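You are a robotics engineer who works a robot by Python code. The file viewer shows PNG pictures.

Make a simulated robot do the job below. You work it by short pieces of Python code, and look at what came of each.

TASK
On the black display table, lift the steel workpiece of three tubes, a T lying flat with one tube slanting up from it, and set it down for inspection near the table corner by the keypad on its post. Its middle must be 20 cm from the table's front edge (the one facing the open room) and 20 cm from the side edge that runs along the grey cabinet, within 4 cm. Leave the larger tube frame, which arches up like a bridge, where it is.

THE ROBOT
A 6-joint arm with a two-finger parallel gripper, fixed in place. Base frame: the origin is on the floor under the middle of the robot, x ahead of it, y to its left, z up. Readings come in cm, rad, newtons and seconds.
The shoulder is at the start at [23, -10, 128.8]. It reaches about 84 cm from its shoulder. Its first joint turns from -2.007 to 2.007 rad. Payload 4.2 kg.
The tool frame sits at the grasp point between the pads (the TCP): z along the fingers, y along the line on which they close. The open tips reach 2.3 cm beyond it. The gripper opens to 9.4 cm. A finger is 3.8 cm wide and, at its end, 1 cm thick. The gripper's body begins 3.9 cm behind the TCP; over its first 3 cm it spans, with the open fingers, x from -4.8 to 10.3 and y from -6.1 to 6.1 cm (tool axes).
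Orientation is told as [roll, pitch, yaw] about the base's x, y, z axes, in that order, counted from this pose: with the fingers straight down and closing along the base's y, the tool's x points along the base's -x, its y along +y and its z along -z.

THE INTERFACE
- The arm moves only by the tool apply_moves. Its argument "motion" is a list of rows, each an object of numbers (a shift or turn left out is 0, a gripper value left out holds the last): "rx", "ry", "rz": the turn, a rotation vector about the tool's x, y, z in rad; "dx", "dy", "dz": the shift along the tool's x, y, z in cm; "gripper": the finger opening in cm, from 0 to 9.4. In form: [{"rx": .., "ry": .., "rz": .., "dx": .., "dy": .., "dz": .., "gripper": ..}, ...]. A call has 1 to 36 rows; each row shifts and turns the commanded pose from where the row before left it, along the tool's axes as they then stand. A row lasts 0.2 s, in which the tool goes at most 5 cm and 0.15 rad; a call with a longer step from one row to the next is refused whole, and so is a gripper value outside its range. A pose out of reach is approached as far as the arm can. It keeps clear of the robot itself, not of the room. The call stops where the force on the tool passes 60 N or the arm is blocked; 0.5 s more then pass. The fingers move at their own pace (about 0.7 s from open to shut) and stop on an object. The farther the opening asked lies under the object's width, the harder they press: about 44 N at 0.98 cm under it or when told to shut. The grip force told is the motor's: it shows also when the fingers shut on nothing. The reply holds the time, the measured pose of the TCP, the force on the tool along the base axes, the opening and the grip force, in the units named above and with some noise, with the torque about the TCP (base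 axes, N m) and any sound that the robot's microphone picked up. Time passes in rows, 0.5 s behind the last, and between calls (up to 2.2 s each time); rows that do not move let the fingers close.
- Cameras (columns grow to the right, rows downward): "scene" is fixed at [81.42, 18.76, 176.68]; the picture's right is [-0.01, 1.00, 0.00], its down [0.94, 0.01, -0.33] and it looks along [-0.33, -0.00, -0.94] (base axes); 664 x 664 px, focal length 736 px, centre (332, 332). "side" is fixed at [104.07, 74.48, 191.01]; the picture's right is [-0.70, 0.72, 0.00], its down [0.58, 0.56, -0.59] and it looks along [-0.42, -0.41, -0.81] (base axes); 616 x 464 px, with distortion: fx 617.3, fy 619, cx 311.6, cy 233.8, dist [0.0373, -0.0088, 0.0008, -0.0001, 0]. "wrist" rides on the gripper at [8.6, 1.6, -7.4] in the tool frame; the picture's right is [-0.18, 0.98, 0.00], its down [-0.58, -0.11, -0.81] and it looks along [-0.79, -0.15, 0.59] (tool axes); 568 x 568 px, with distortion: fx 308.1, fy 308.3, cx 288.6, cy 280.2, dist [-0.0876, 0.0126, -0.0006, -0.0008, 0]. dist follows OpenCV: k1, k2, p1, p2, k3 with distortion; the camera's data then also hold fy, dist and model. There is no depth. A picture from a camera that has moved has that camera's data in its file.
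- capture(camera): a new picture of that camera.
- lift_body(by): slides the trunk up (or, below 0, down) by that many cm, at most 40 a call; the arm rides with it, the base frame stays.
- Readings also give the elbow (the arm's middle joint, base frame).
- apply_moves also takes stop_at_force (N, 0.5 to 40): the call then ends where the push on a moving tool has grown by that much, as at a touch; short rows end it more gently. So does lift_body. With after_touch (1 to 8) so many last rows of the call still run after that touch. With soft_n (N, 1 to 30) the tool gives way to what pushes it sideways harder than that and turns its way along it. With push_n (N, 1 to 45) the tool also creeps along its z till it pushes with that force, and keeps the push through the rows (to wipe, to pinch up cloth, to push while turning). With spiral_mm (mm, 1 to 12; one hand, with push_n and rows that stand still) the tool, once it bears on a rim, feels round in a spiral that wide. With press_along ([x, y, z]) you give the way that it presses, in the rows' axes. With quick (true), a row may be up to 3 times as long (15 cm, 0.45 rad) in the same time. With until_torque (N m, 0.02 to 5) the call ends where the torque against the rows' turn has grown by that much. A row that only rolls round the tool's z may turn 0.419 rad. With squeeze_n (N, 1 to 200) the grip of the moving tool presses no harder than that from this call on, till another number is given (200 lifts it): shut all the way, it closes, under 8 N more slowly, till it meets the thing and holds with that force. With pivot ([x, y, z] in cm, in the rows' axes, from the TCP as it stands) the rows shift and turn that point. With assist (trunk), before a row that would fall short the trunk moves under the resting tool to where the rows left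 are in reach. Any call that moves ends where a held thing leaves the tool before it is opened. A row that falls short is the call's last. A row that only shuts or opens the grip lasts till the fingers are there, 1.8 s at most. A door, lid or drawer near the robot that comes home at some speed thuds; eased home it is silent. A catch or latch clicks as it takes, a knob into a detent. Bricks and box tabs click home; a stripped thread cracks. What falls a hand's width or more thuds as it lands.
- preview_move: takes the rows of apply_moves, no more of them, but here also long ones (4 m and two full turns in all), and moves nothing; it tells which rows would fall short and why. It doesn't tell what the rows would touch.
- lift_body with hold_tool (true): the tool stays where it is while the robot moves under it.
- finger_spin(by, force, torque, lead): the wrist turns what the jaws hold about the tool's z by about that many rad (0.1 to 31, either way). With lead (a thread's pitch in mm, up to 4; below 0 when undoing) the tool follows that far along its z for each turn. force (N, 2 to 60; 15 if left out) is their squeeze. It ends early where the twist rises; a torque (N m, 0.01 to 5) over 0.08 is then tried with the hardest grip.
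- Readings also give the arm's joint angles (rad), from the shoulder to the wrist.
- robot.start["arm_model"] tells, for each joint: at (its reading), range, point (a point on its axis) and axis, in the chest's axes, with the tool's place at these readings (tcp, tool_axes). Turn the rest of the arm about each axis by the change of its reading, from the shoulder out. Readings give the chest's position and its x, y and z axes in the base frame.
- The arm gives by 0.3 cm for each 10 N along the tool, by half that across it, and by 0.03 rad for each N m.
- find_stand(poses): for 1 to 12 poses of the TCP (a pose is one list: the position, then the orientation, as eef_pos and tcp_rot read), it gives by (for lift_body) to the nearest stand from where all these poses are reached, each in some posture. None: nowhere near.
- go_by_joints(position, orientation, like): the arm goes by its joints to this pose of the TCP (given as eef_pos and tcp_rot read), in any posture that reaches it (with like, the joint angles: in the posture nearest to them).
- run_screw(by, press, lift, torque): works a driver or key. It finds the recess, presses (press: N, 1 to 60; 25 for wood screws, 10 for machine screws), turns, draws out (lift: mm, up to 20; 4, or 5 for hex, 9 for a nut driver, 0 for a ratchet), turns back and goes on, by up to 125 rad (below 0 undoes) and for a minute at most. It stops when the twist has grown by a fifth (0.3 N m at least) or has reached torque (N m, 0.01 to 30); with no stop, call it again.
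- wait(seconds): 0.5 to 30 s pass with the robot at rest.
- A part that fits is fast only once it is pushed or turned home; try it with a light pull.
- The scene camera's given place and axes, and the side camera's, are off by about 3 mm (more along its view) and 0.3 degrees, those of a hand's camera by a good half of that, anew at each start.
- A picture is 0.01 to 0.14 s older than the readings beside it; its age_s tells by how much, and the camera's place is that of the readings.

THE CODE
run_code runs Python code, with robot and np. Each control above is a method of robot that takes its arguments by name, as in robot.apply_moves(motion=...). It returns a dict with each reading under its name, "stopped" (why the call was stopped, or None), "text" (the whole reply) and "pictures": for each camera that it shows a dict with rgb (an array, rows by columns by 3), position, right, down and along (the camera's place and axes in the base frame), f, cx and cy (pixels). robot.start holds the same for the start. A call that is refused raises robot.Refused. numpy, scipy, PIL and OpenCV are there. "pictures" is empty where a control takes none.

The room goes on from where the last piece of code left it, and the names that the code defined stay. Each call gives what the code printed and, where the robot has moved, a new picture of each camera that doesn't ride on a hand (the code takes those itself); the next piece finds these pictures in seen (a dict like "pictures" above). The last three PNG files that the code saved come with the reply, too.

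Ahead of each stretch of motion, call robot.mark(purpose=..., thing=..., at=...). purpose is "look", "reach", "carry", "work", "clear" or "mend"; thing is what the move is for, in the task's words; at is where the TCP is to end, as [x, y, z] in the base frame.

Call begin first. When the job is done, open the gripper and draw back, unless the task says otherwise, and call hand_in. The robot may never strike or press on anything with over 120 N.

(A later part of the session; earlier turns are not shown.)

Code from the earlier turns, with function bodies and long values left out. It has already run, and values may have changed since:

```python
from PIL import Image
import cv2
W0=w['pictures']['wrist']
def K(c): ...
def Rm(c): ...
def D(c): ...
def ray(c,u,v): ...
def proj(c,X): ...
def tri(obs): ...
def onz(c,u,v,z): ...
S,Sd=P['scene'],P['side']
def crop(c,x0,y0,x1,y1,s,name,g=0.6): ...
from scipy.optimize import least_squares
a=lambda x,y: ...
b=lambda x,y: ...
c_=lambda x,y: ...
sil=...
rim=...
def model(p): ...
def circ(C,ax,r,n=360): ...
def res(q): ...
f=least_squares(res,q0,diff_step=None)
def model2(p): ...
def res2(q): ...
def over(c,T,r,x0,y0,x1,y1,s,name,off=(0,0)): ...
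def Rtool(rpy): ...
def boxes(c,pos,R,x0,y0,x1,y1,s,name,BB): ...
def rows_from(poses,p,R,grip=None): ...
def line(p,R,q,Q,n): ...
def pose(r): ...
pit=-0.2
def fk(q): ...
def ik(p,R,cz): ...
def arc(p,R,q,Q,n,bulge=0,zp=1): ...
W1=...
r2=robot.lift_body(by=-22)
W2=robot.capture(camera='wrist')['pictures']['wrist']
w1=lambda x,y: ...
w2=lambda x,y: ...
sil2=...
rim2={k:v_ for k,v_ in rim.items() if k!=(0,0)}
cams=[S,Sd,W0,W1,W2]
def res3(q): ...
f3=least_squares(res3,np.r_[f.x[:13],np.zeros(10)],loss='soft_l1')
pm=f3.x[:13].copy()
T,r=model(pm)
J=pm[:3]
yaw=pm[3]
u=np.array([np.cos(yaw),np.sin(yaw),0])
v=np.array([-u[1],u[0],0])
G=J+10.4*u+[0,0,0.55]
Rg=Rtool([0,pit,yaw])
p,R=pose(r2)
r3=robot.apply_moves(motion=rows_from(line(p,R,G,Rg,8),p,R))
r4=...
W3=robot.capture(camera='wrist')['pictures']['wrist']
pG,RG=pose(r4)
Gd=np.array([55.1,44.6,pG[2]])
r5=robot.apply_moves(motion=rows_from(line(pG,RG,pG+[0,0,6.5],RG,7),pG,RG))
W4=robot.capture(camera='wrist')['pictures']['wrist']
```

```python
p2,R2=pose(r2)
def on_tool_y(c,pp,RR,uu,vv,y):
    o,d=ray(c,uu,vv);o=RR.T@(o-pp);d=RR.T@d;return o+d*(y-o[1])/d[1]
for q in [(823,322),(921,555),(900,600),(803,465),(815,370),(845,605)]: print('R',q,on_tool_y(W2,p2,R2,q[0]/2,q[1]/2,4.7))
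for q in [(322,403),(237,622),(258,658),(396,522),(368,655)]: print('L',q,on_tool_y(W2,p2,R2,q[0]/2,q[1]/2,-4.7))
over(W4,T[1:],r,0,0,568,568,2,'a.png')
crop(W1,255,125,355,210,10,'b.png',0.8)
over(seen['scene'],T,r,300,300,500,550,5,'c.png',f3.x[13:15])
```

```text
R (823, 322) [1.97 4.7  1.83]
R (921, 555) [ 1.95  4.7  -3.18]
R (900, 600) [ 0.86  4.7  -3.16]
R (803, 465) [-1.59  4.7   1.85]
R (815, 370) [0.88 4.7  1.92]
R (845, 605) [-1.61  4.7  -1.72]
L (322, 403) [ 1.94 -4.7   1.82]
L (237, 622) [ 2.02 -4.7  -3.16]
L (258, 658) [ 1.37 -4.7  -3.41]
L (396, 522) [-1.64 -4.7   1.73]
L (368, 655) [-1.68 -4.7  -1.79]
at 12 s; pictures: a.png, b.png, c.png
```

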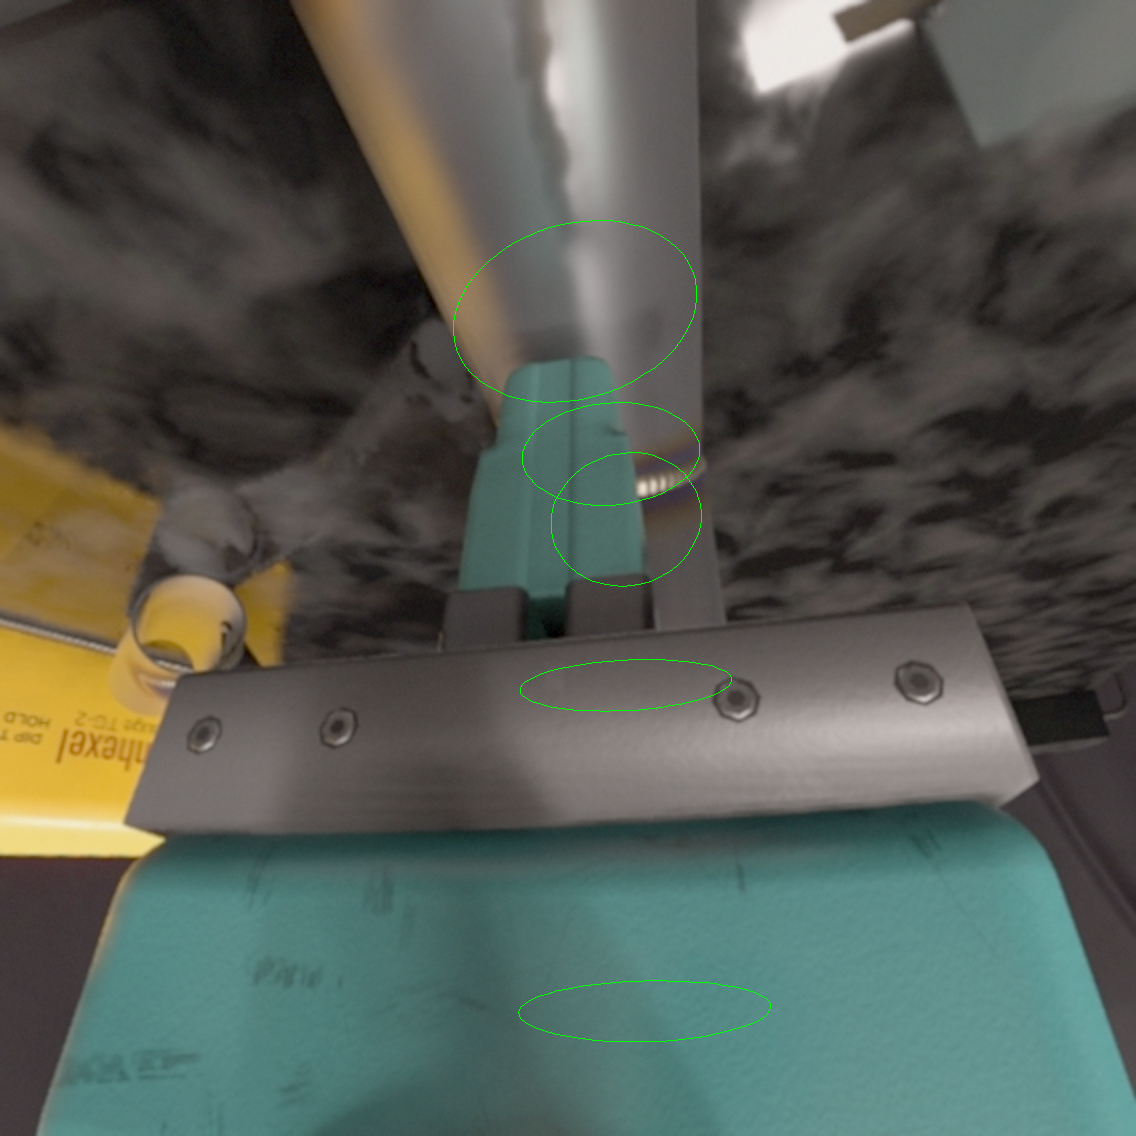

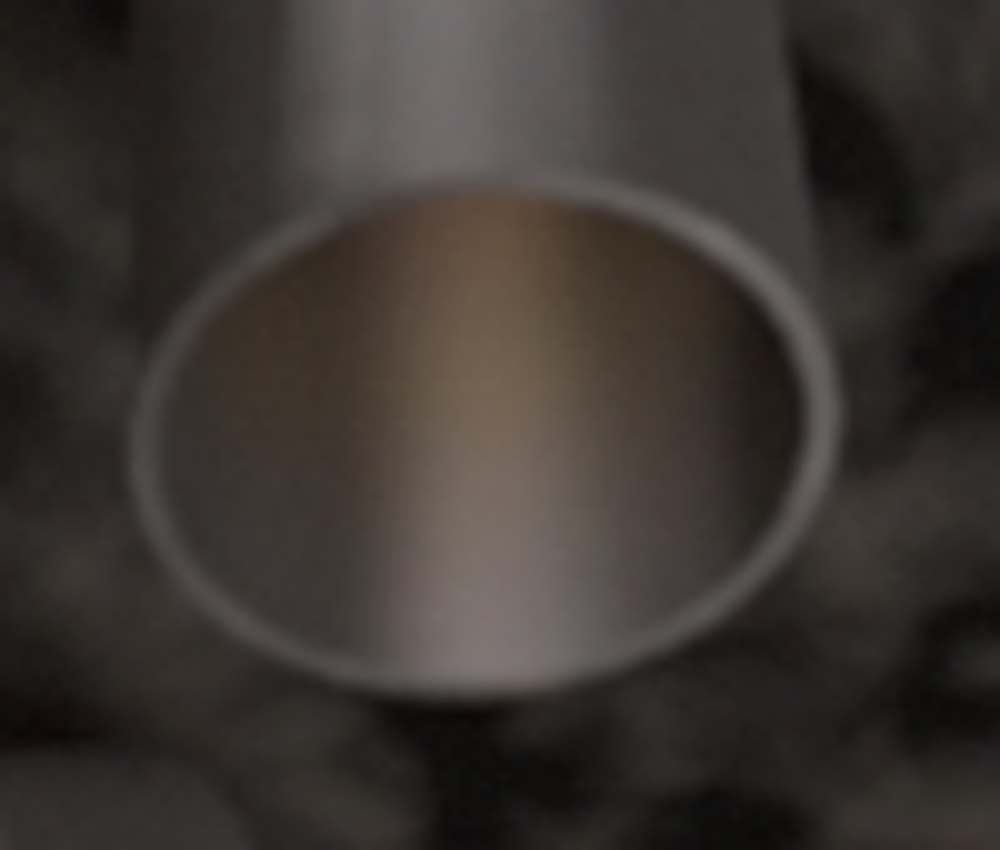

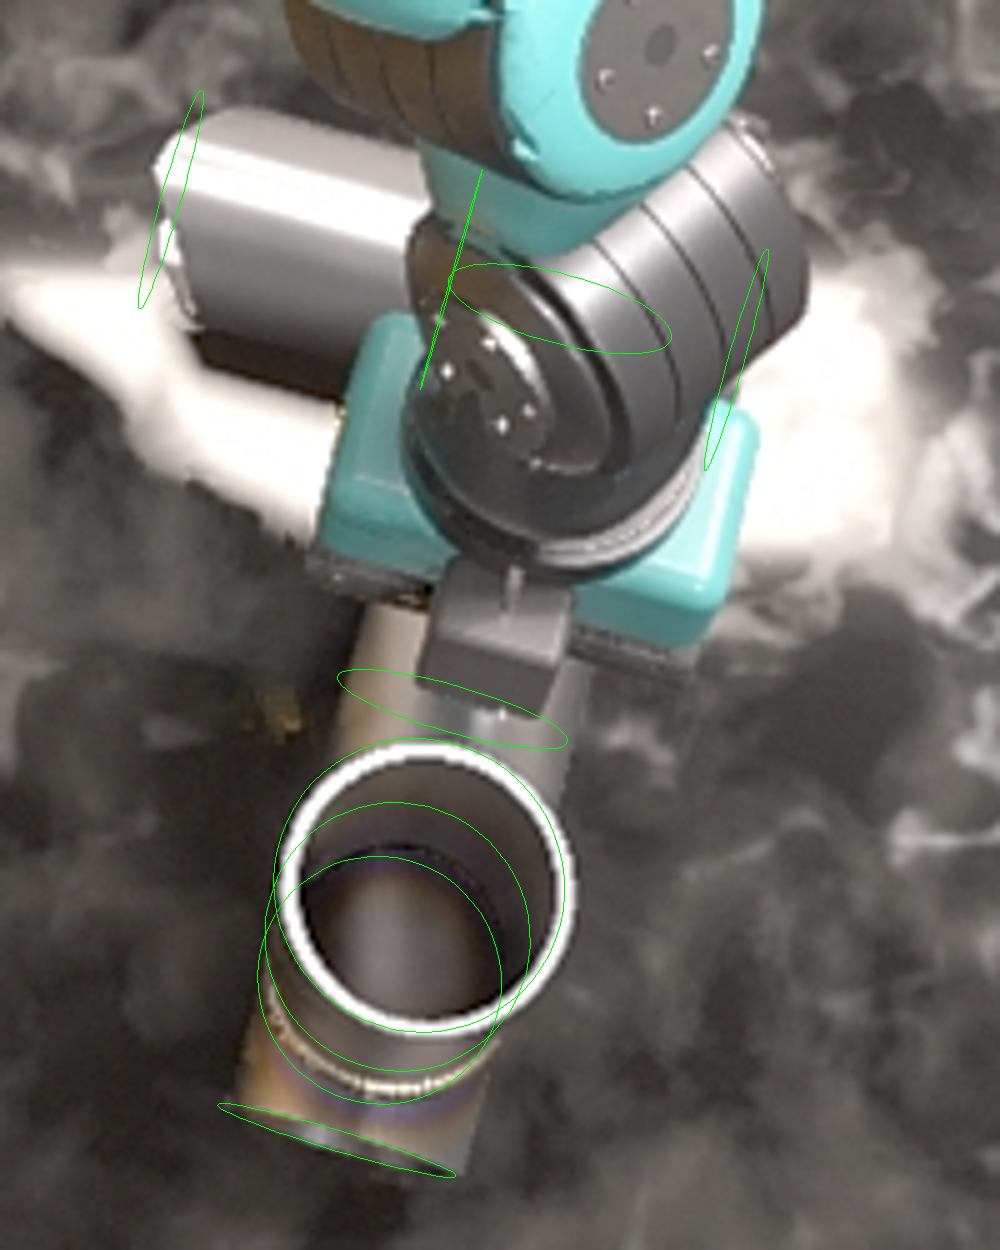

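```python
J=J+[0.08,0.24,0];pm[:3]=J;pm[9:11]+=[0.08,0.24];T,r=model(pm)
pit=-0.1;Rg=Rtool([0,pit,yaw]);G=J+10.6*u+[0,0,-0.15]
p,R=pose(r5)
robot.mark(purpose='mend',thing='steel workpiece of three tubes',at=G.tolist())
r6=robot.apply_moves(motion=[{'gripper':8.6}]+rows_from(line(p,R,G,Rg,8),p,R));print(G,r6['text'])
def brief(x): print(x['clock'],x['eef_pos'],x['tcp_rot'],'F',x['force'],'M',x['ft_torque'],x['gripper_width'],x['gripper_force'],x['stopped'])
if r6['stopped'] is None and np.linalg.norm(r6['force'])<5:
    r7=robot.apply_moves(motion=[{'gripper':0},{},{}]);brief(r7)
    W5=robot.capture(camera='wrist')['pictures']['wrist']
    last=r7;upv=Rg.T@np.array([0,0,1.])
    for i in range(4):
        x=robot.apply_moves(motion=[dict(dx=upv[0]*.15,dy=upv[1]*.15,dz=upv[2]*.15)]*2);brief(x)
        grew=last['force'][2]-x['force'][2];last=x
        if x['stopped'] or (i>0 and grew<1.5): break
    W6=robot.capture(camera='wrist')['pictures']['wrist']
    Image.fromarray(np.hstack([W5['rgb'],W6['rgb']])).save('c.png')
```

```text
[62.31 26.8  78.11] clock: 14.4
eef_pos: [62.23, 26.89, 77.96]
tcp_rot: [-0.001, -0.103, -0.274]
force: [0.2, 0.5, 1.1]
ft_torque: [0.04, -0.01, 0.0]
gripper_width: 8.58
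gripper_force: 0.2
joint angles: [-0.799, 1.101, 0.0, 1.457, 0.106, 0.534, 1.018]
elbow: [45.65, 13.63, 119.48]
joints allow a turn about the tool's z of: [1.92, -4.014]
trunk travel left (down, up): [-66.3, 32.7]
chest position: [22.98, -0.1, 106.82]
chest axes: [[1.0, 0.0, -0.0001], [0.0, 1.0, 0.0], [0.0001, 0.0, 1.0]]
15.6 [62.26, 26.85, 78.05] [-0.002, -0.103, -0.277] F [-2.0, -2.8, 0.4] M [-0.1, -0.21, -0.22] 6.25 44.4 None
16.1 [62.26, 26.83, 78.05] [-0.002, -0.103, -0.277] F [0.0, -1.2, -6.3] M [-0.13, -0.45, -0.19] 6.25 43.8 None
16.7 [62.02, 26.75, 78.07] [0.002, -0.101, -0.268] F [0.3, 0.1, -15.5] M [0.13, -0.02, -0.01] 6.25 43.6 None
17.4 [62.23, 26.84, 78.5] [0.004, -0.1, -0.268] F [0.4, 0.0, -16.4] M [0.18, -0.02, -0.02] 6.25 43.3 None
at 17 s; pictures: scene, side, c.png
```

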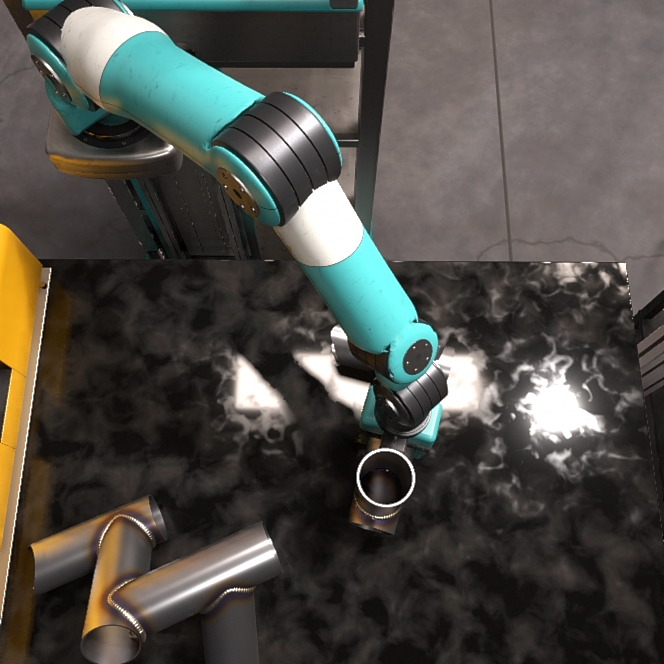

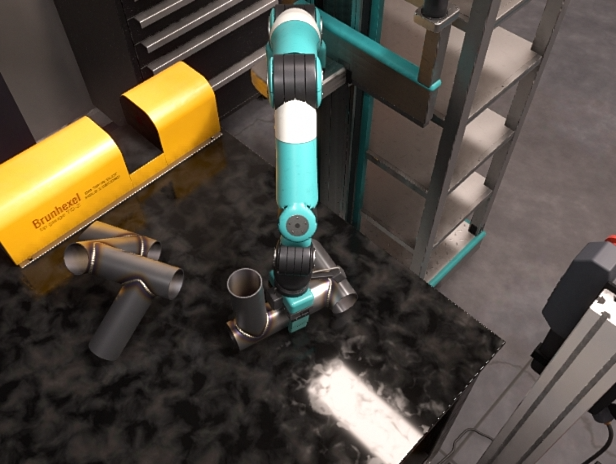

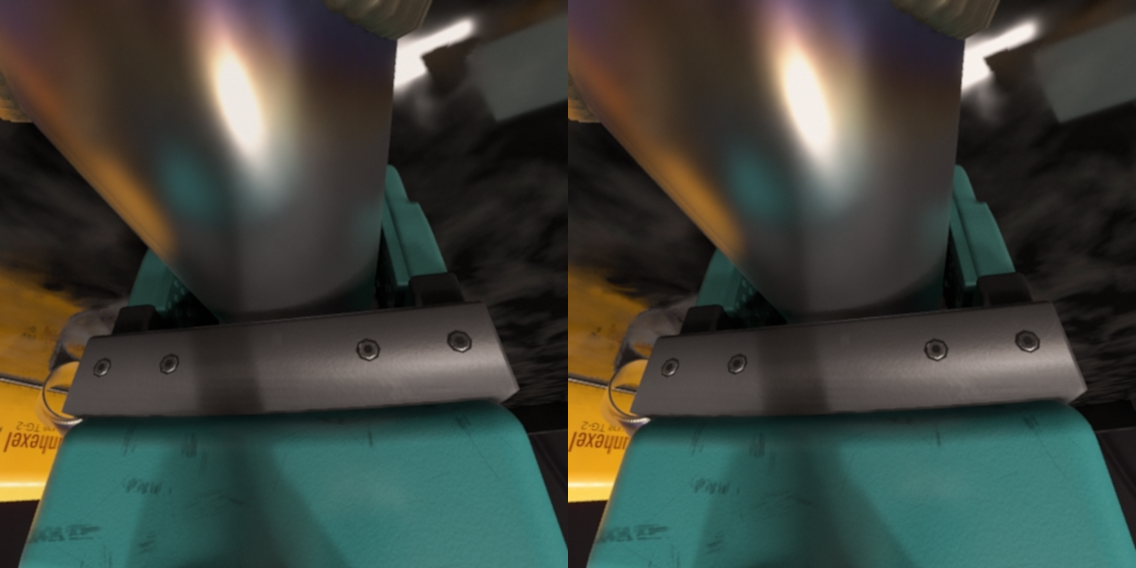

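```python
def slip(Wa,Wb):
    o=[]
    for (x0,y0,x1,y1) in [(345,10,425,42),(10,85,36,128)]:
        A=cv2.cvtColor(Wa['rgb'],cv2.COLOR_RGB2GRAY);B=cv2.cvtColor(Wb['rgb'],cv2.COLOR_RGB2GRAY)
        m=cv2.matchTemplate(B[y0-10:y1+10,x0-10:x1+10],A[y0:y1,x0:x1],cv2.TM_CCOEFF_NORMED);_,s,_,l=cv2.minMaxLoc(m);o.append((l[0]-10,l[1]-10,round(s,2)))
    return o
print(slip(W5,W6))
pG,RG=pose(r7)
Gd=np.array([55.3,44.5,pG[2]])
robot.mark(purpose='carry',thing='steel workpiece of three tubes',at=Gd.tolist())
st=[.12,.22,.3,.35,.35,.3,.22,.12]
r8=robot.apply_moves(motion=[dict(dx=upv[0]*k,dy=upv[1]*k,dz=upv[2]*k) for k in st]);brief(r8)
W7=robot.capture(camera='wrist')['pictures']['wrist'];print(slip(W5,W7))
Image.fromarray(np.hstack([W6['rgb'],W7['rgb']])).save('c.png')
p,R=pose(r8)
for yy in (yaw,0,0.15):
    Rd=Rtool([0,pit,yy])
    print(yy,ik(Gd,Rd,106.82),robot.preview_move(motion=rows_from([(p+[0,0,3],R),(Gd+[0,0,5],Rd),(Gd-[0,0,1],Rd),(Gd-22*Rd[:,2],Rd)],p,R))['text'])
```

```text
[(-1, 0, 0.99), (0, 0, 0.99)]
19.2 [62.32, 26.74, 80.8] [-0.001, -0.1, -0.269] F [0.5, -0.4, -16.1] M [0.15, -0.03, -0.02] 6.25 43.8 None
[(2, 2, 0.97), (0, 0, 0.97)]
-0.27293460891348537 (array([-1.08,  1.39, -0.  ,  0.77,  0.17,  0.96,  1.22]), np.float64(0.0)) every row is in reach
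0 (array([-1.08,  1.37, -0.  ,  0.82,  0.14,  0.91,  0.96]), np.float64(0.0)) every row is in reach
0.15 (array([-1.07,  1.35,  0.  ,  0.84,  0.13,  0.88,  0.82]), np.float64(0.0)) every row is in reach
at 19 s; pictures: scene, side, c.png
```

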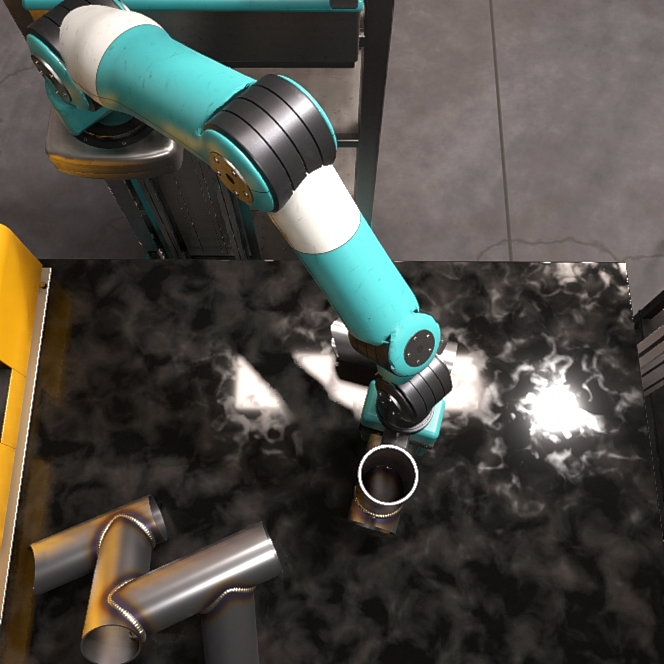

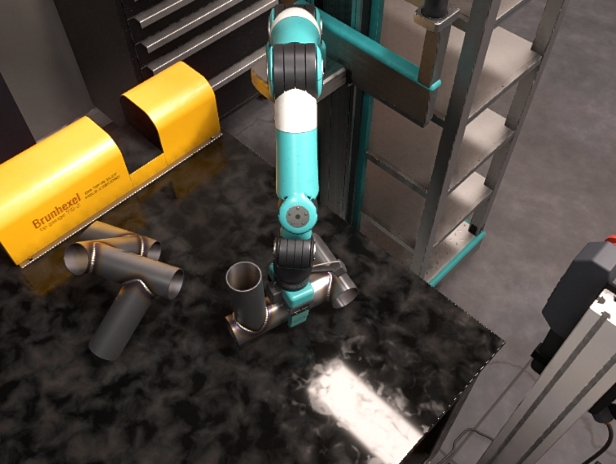

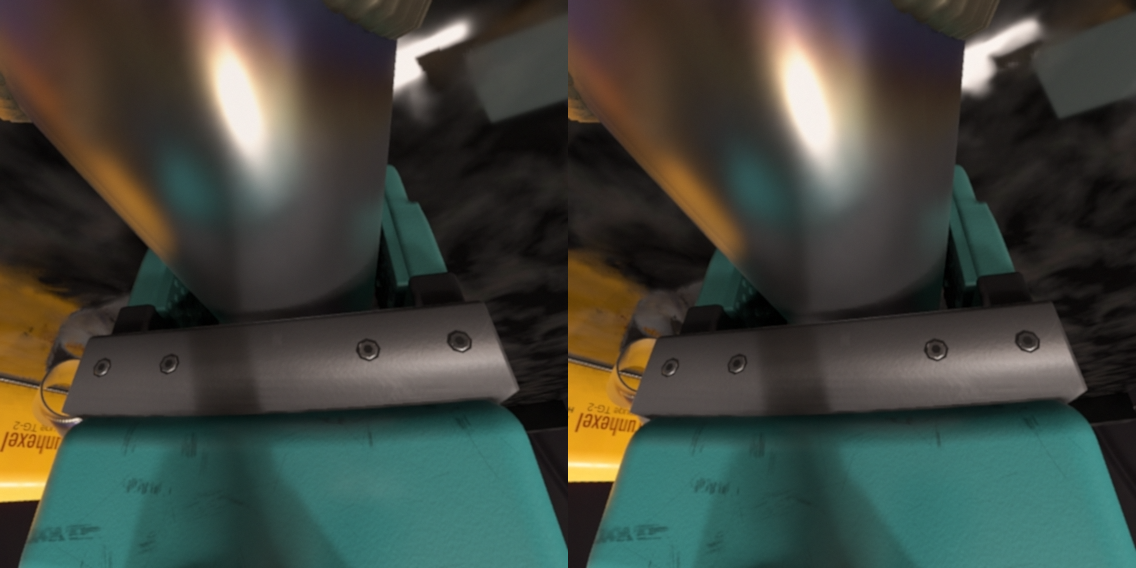

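```python
Gd=np.array([55.9,44.15,pG[2]])
robot.mark(purpose='carry',thing='steel workpiece of three tubes',at=Gd.tolist())
n=30;t=np.arange(1,n+1)/n;s=t*t*(3-2*t);q=Gd+[0,0,1.2]
path=[(p+(q-p)*k+[0,0,3.7*np.sin(np.pi*tt)**2],R) for k,tt in zip(s,t)]
r9=robot.apply_moves(motion=rows_from(path,p,R));brief(r9)
W8=robot.capture(camera='wrist')['pictures']['wrist'];print(slip(W5,W8))
Image.fromarray(np.hstack([W7['rgb'],W8['rgb']])).save('c.png')
```

```text
25.5 [55.7, 44.28, 79.3] [-0.001, -0.1, -0.269] F [0.1, 0.8, -16.0] M [0.12, -0.03, 0.01] 6.25 43.8 None
[(2, 10, 0.93), (-1, 0, 0.97)]
at 25 s; pictures: scene, side, c.png
```

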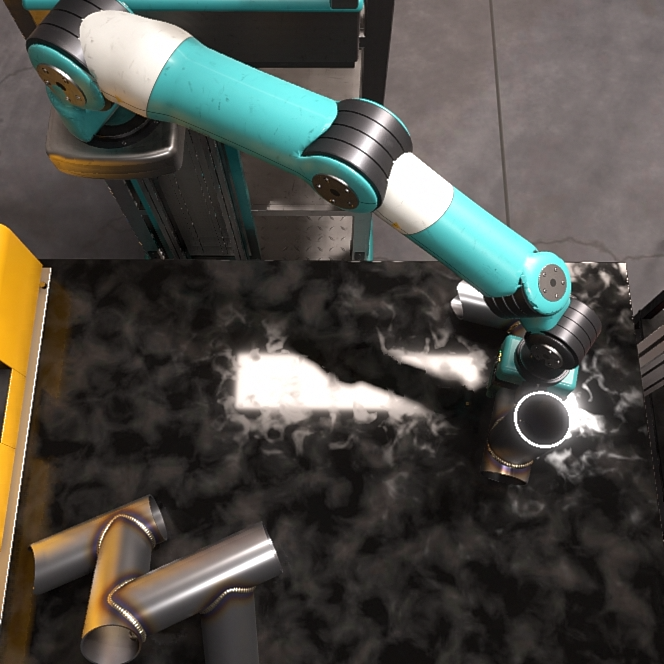

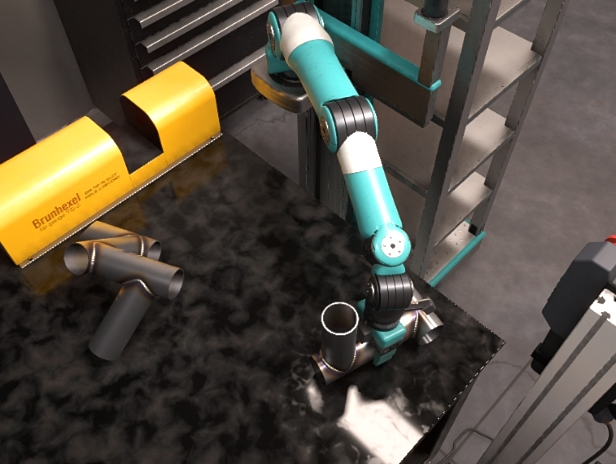

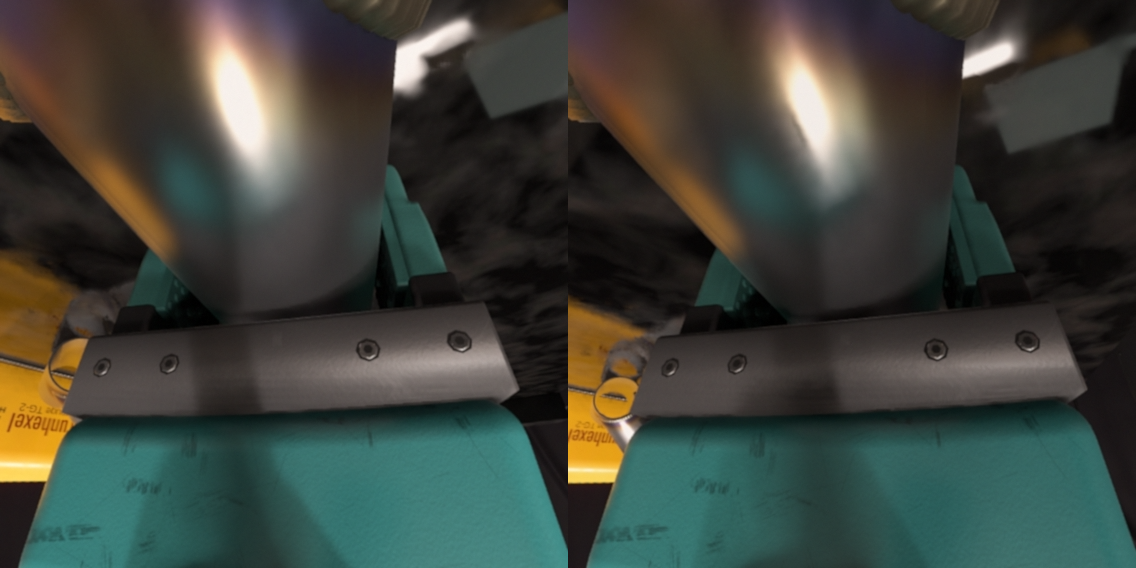

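```python
p,R=pose(r9);dn=R.T@np.array([0,0,-1.])
st=[.2,.25,.25,.2,.15]+[.12]*8
r10=robot.apply_moves(motion=[dict(dx=dn[0]*k,dy=dn[1]*k,dz=dn[2]*k) for k in st],stop_at_force=13);brief(r10);print(r10['text'])
```

```text
28.5 [55.83, 44.26, 78.0] [-0.001, -0.101, -0.271] F [0.5, 0.5, -14.7] M [0.14, 0.0, -0.04] 6.25 43.5 stopped in row 13: the force on the tool changed by as much as was asked; the commanded pose now lies on the row's line, as far along as the tool got
clock: 28.5
eef_pos: [55.83, 44.26, 78.0]
tcp_rot: [-0.001, -0.101, -0.271]
force: [0.5, 0.5, -14.7]
ft_torque: [0.14, 0.0, -0.04]
gripper_width: 6.25
gripper_force: 43.5
joint angles: [-1.075, 1.391, 0.0, 0.759, 0.173, 0.963, 1.201]
elbow: [39.77, 20.87, 109.6]
joints allow a turn about the tool's z of: [1.745, -4.189]
trunk travel left (down, up): [-66.4, 32.6]
chest position: [23.01, -0.07, 106.8]
chest axes: [[1.0, 0.0001, -0.0004], [-0.0001, 1.0, -0.0003], [0.0004, 0.0003, 1.0]]
stopped in row 13: the force on the tool changed by as much as was asked; the commanded pose now lies on the row's line, as far along as the tool got
at 28 s; pictures: scene, side
```

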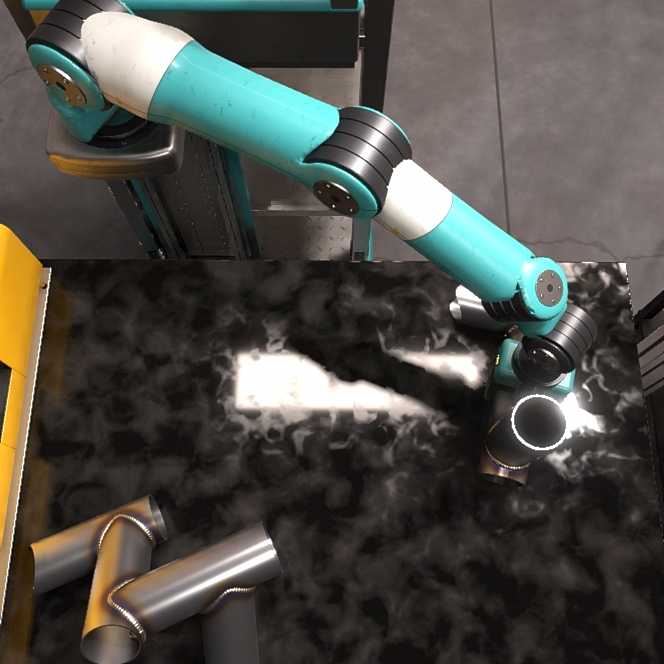

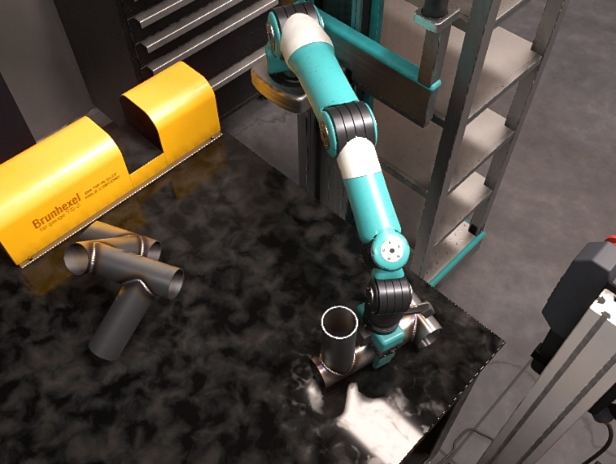

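```python
r11=robot.apply_moves(motion=[dict(dx=dn[0]*k,dy=dn[1]*k,dz=dn[2]*k) for k in (.22,.2)]);brief(r11)
if r11['force'][2]>-8 and not r11['stopped']:
    p,R=pose(r11);q=p+[0,0,24]-5*u
    m=[{'gripper':9.4}]+rows_from(line(p,R,q,R,11),p,R)
    t=robot.preview_move(motion=m)['text'];print(t)
    if t.startswith('every'):
        robot.mark(purpose='clear',thing='steel workpiece of three tubes',at=q.tolist())
        r12=robot.apply_moves(motion=m);print(r12['text'])
```

```text
29.1 [55.81, 44.28, 78.0] [-0.001, -0.101, -0.269] F [1.5, -2.6, -4.1] M [0.09, 0.13, -0.02] 6.25 43.9 None
every row is in reach
clock: 33.2
eef_pos: [51.06, 45.72, 101.79]
tcp_rot: [-0.001, -0.101, -0.269]
force: [0.7, 0.1, -0.8]
ft_torque: [0.02, -0.02, 0.02]
gripper_width: 9.4
gripper_force: 0.1
joint angles: [-1.18, 1.004, 0.0, 0.794, 0.401, 1.312, 1.058]
elbow: [35.16, 19.2, 122.71]
joints allow a turn about the tool's z of: [1.92, -4.014]
trunk travel left (down, up): [-66.3, 32.7]
chest position: [22.98, -0.1, 106.82]
chest axes: [[1.0, 0.0, -0.0001], [0.0, 1.0, 0.0], [0.0001, 0.0, 1.0]]
at 33 s; pictures: scene, side
```

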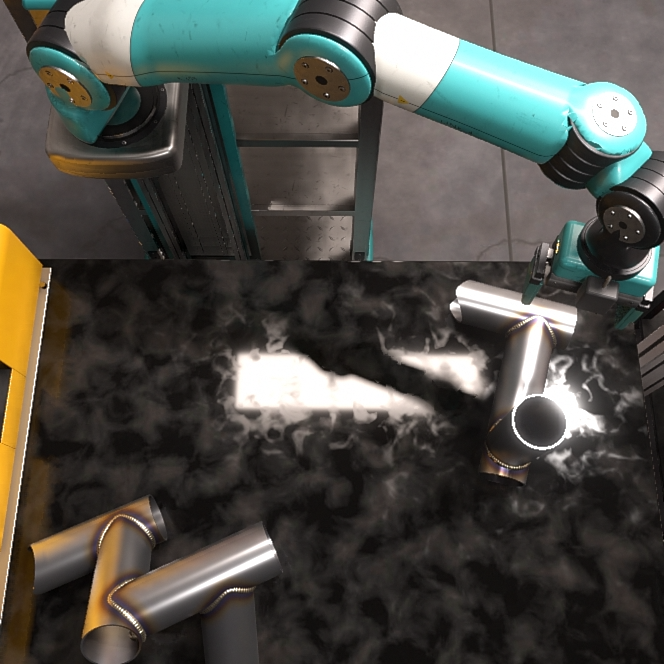

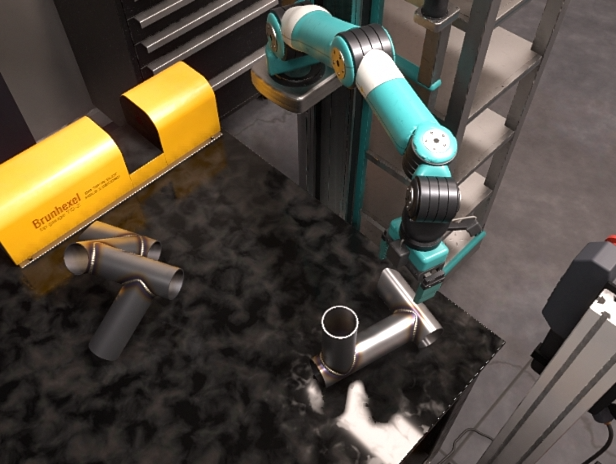

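```python
d=np.array(r11['eef_pos'])-pG;d[2]=0
Tn=[(A+d,B+d) for A,B in T]
over(seen['scene'],Tn,r,430,240,660,500,4,'a.png',f3.x[13:15]);over(seen['side'],Tn,r,290,250,520,420,5,'b.png',f3.x[15:17])
pts=np.vstack([circ(e,B-A,r) for A,B in Tn for e in (A,B)])
U=np.array([u,v,[0,0,1]]);lp=pts@U.T
for nm,c in {'box in table axes':(pts.min(0)+pts.max(0))/2,'box in own axes':((lp.min(0)+lp.max(0))/2)@U,'balance point':np.array(r11['eef_pos'])-0.95*v}.items():
    print(nm,'front',round(c[0]-35,1),'side',round(62.7-c[1],1))
print(tri([(seen['scene'],539,422),(seen['side'],339.5,322.5)]),Tn[2][1])
```

```text
box in table axes front 19.2 side 18.6
box in own axes front 19.5 side 21.3
balance point front 20.6 side 19.3
(array([63.53, 42.  , 94.34]), [array([-0.5,  1.7]), array([ 1. , -0.7])]) [63.83 41.89 94.98]
at 33 s; pictures: a.png, b.png
```

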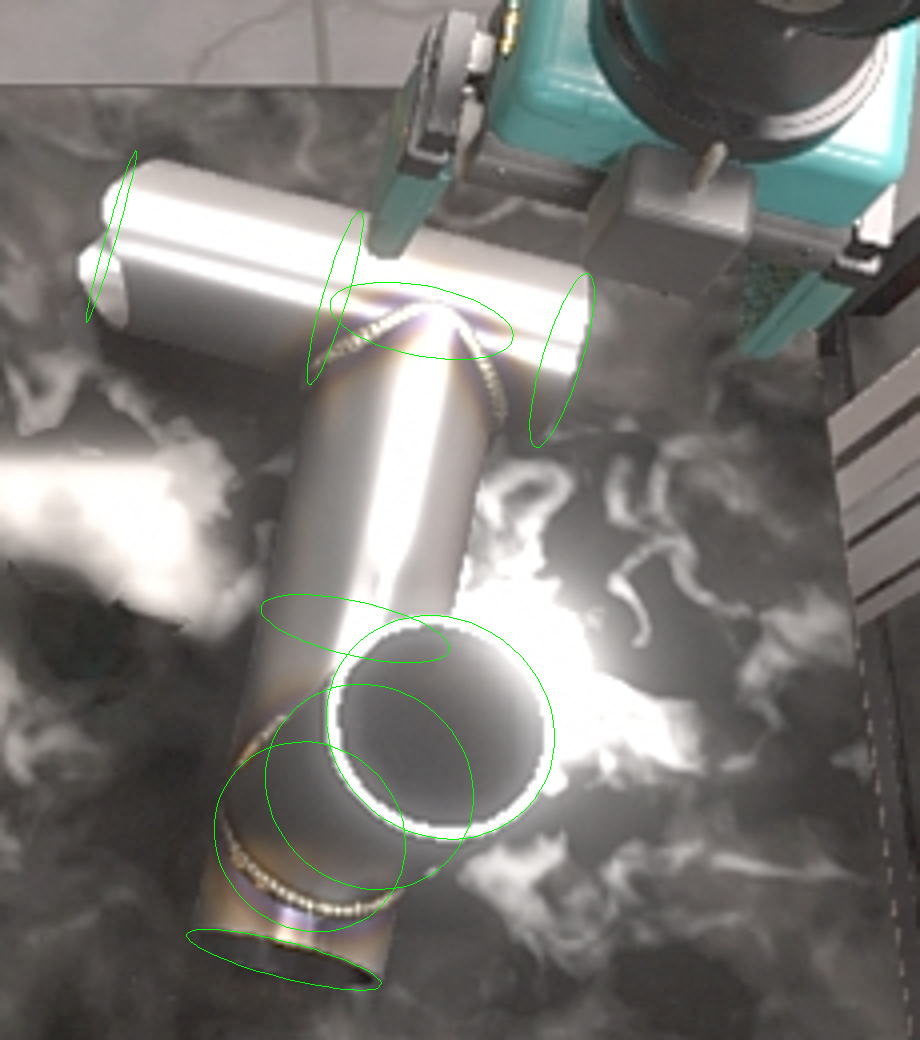

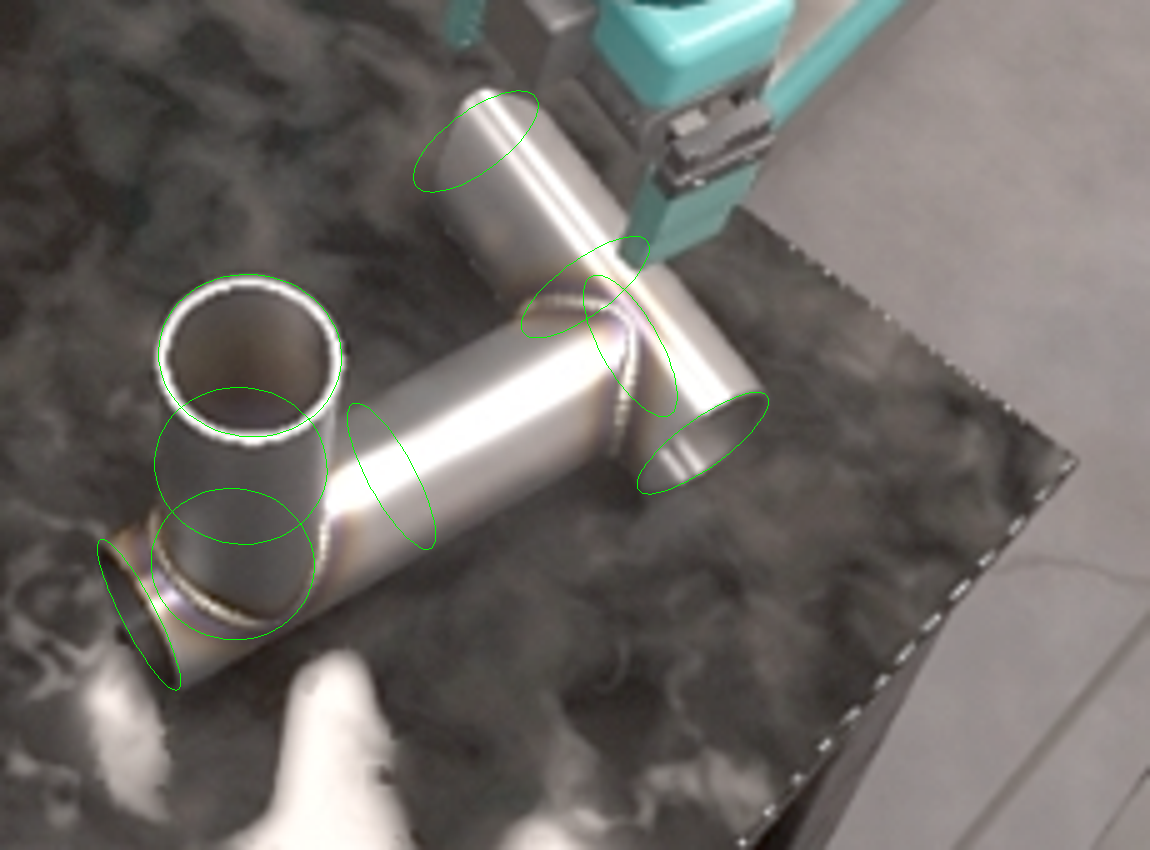

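Request:
hand_in()

```text
Handed in.
```

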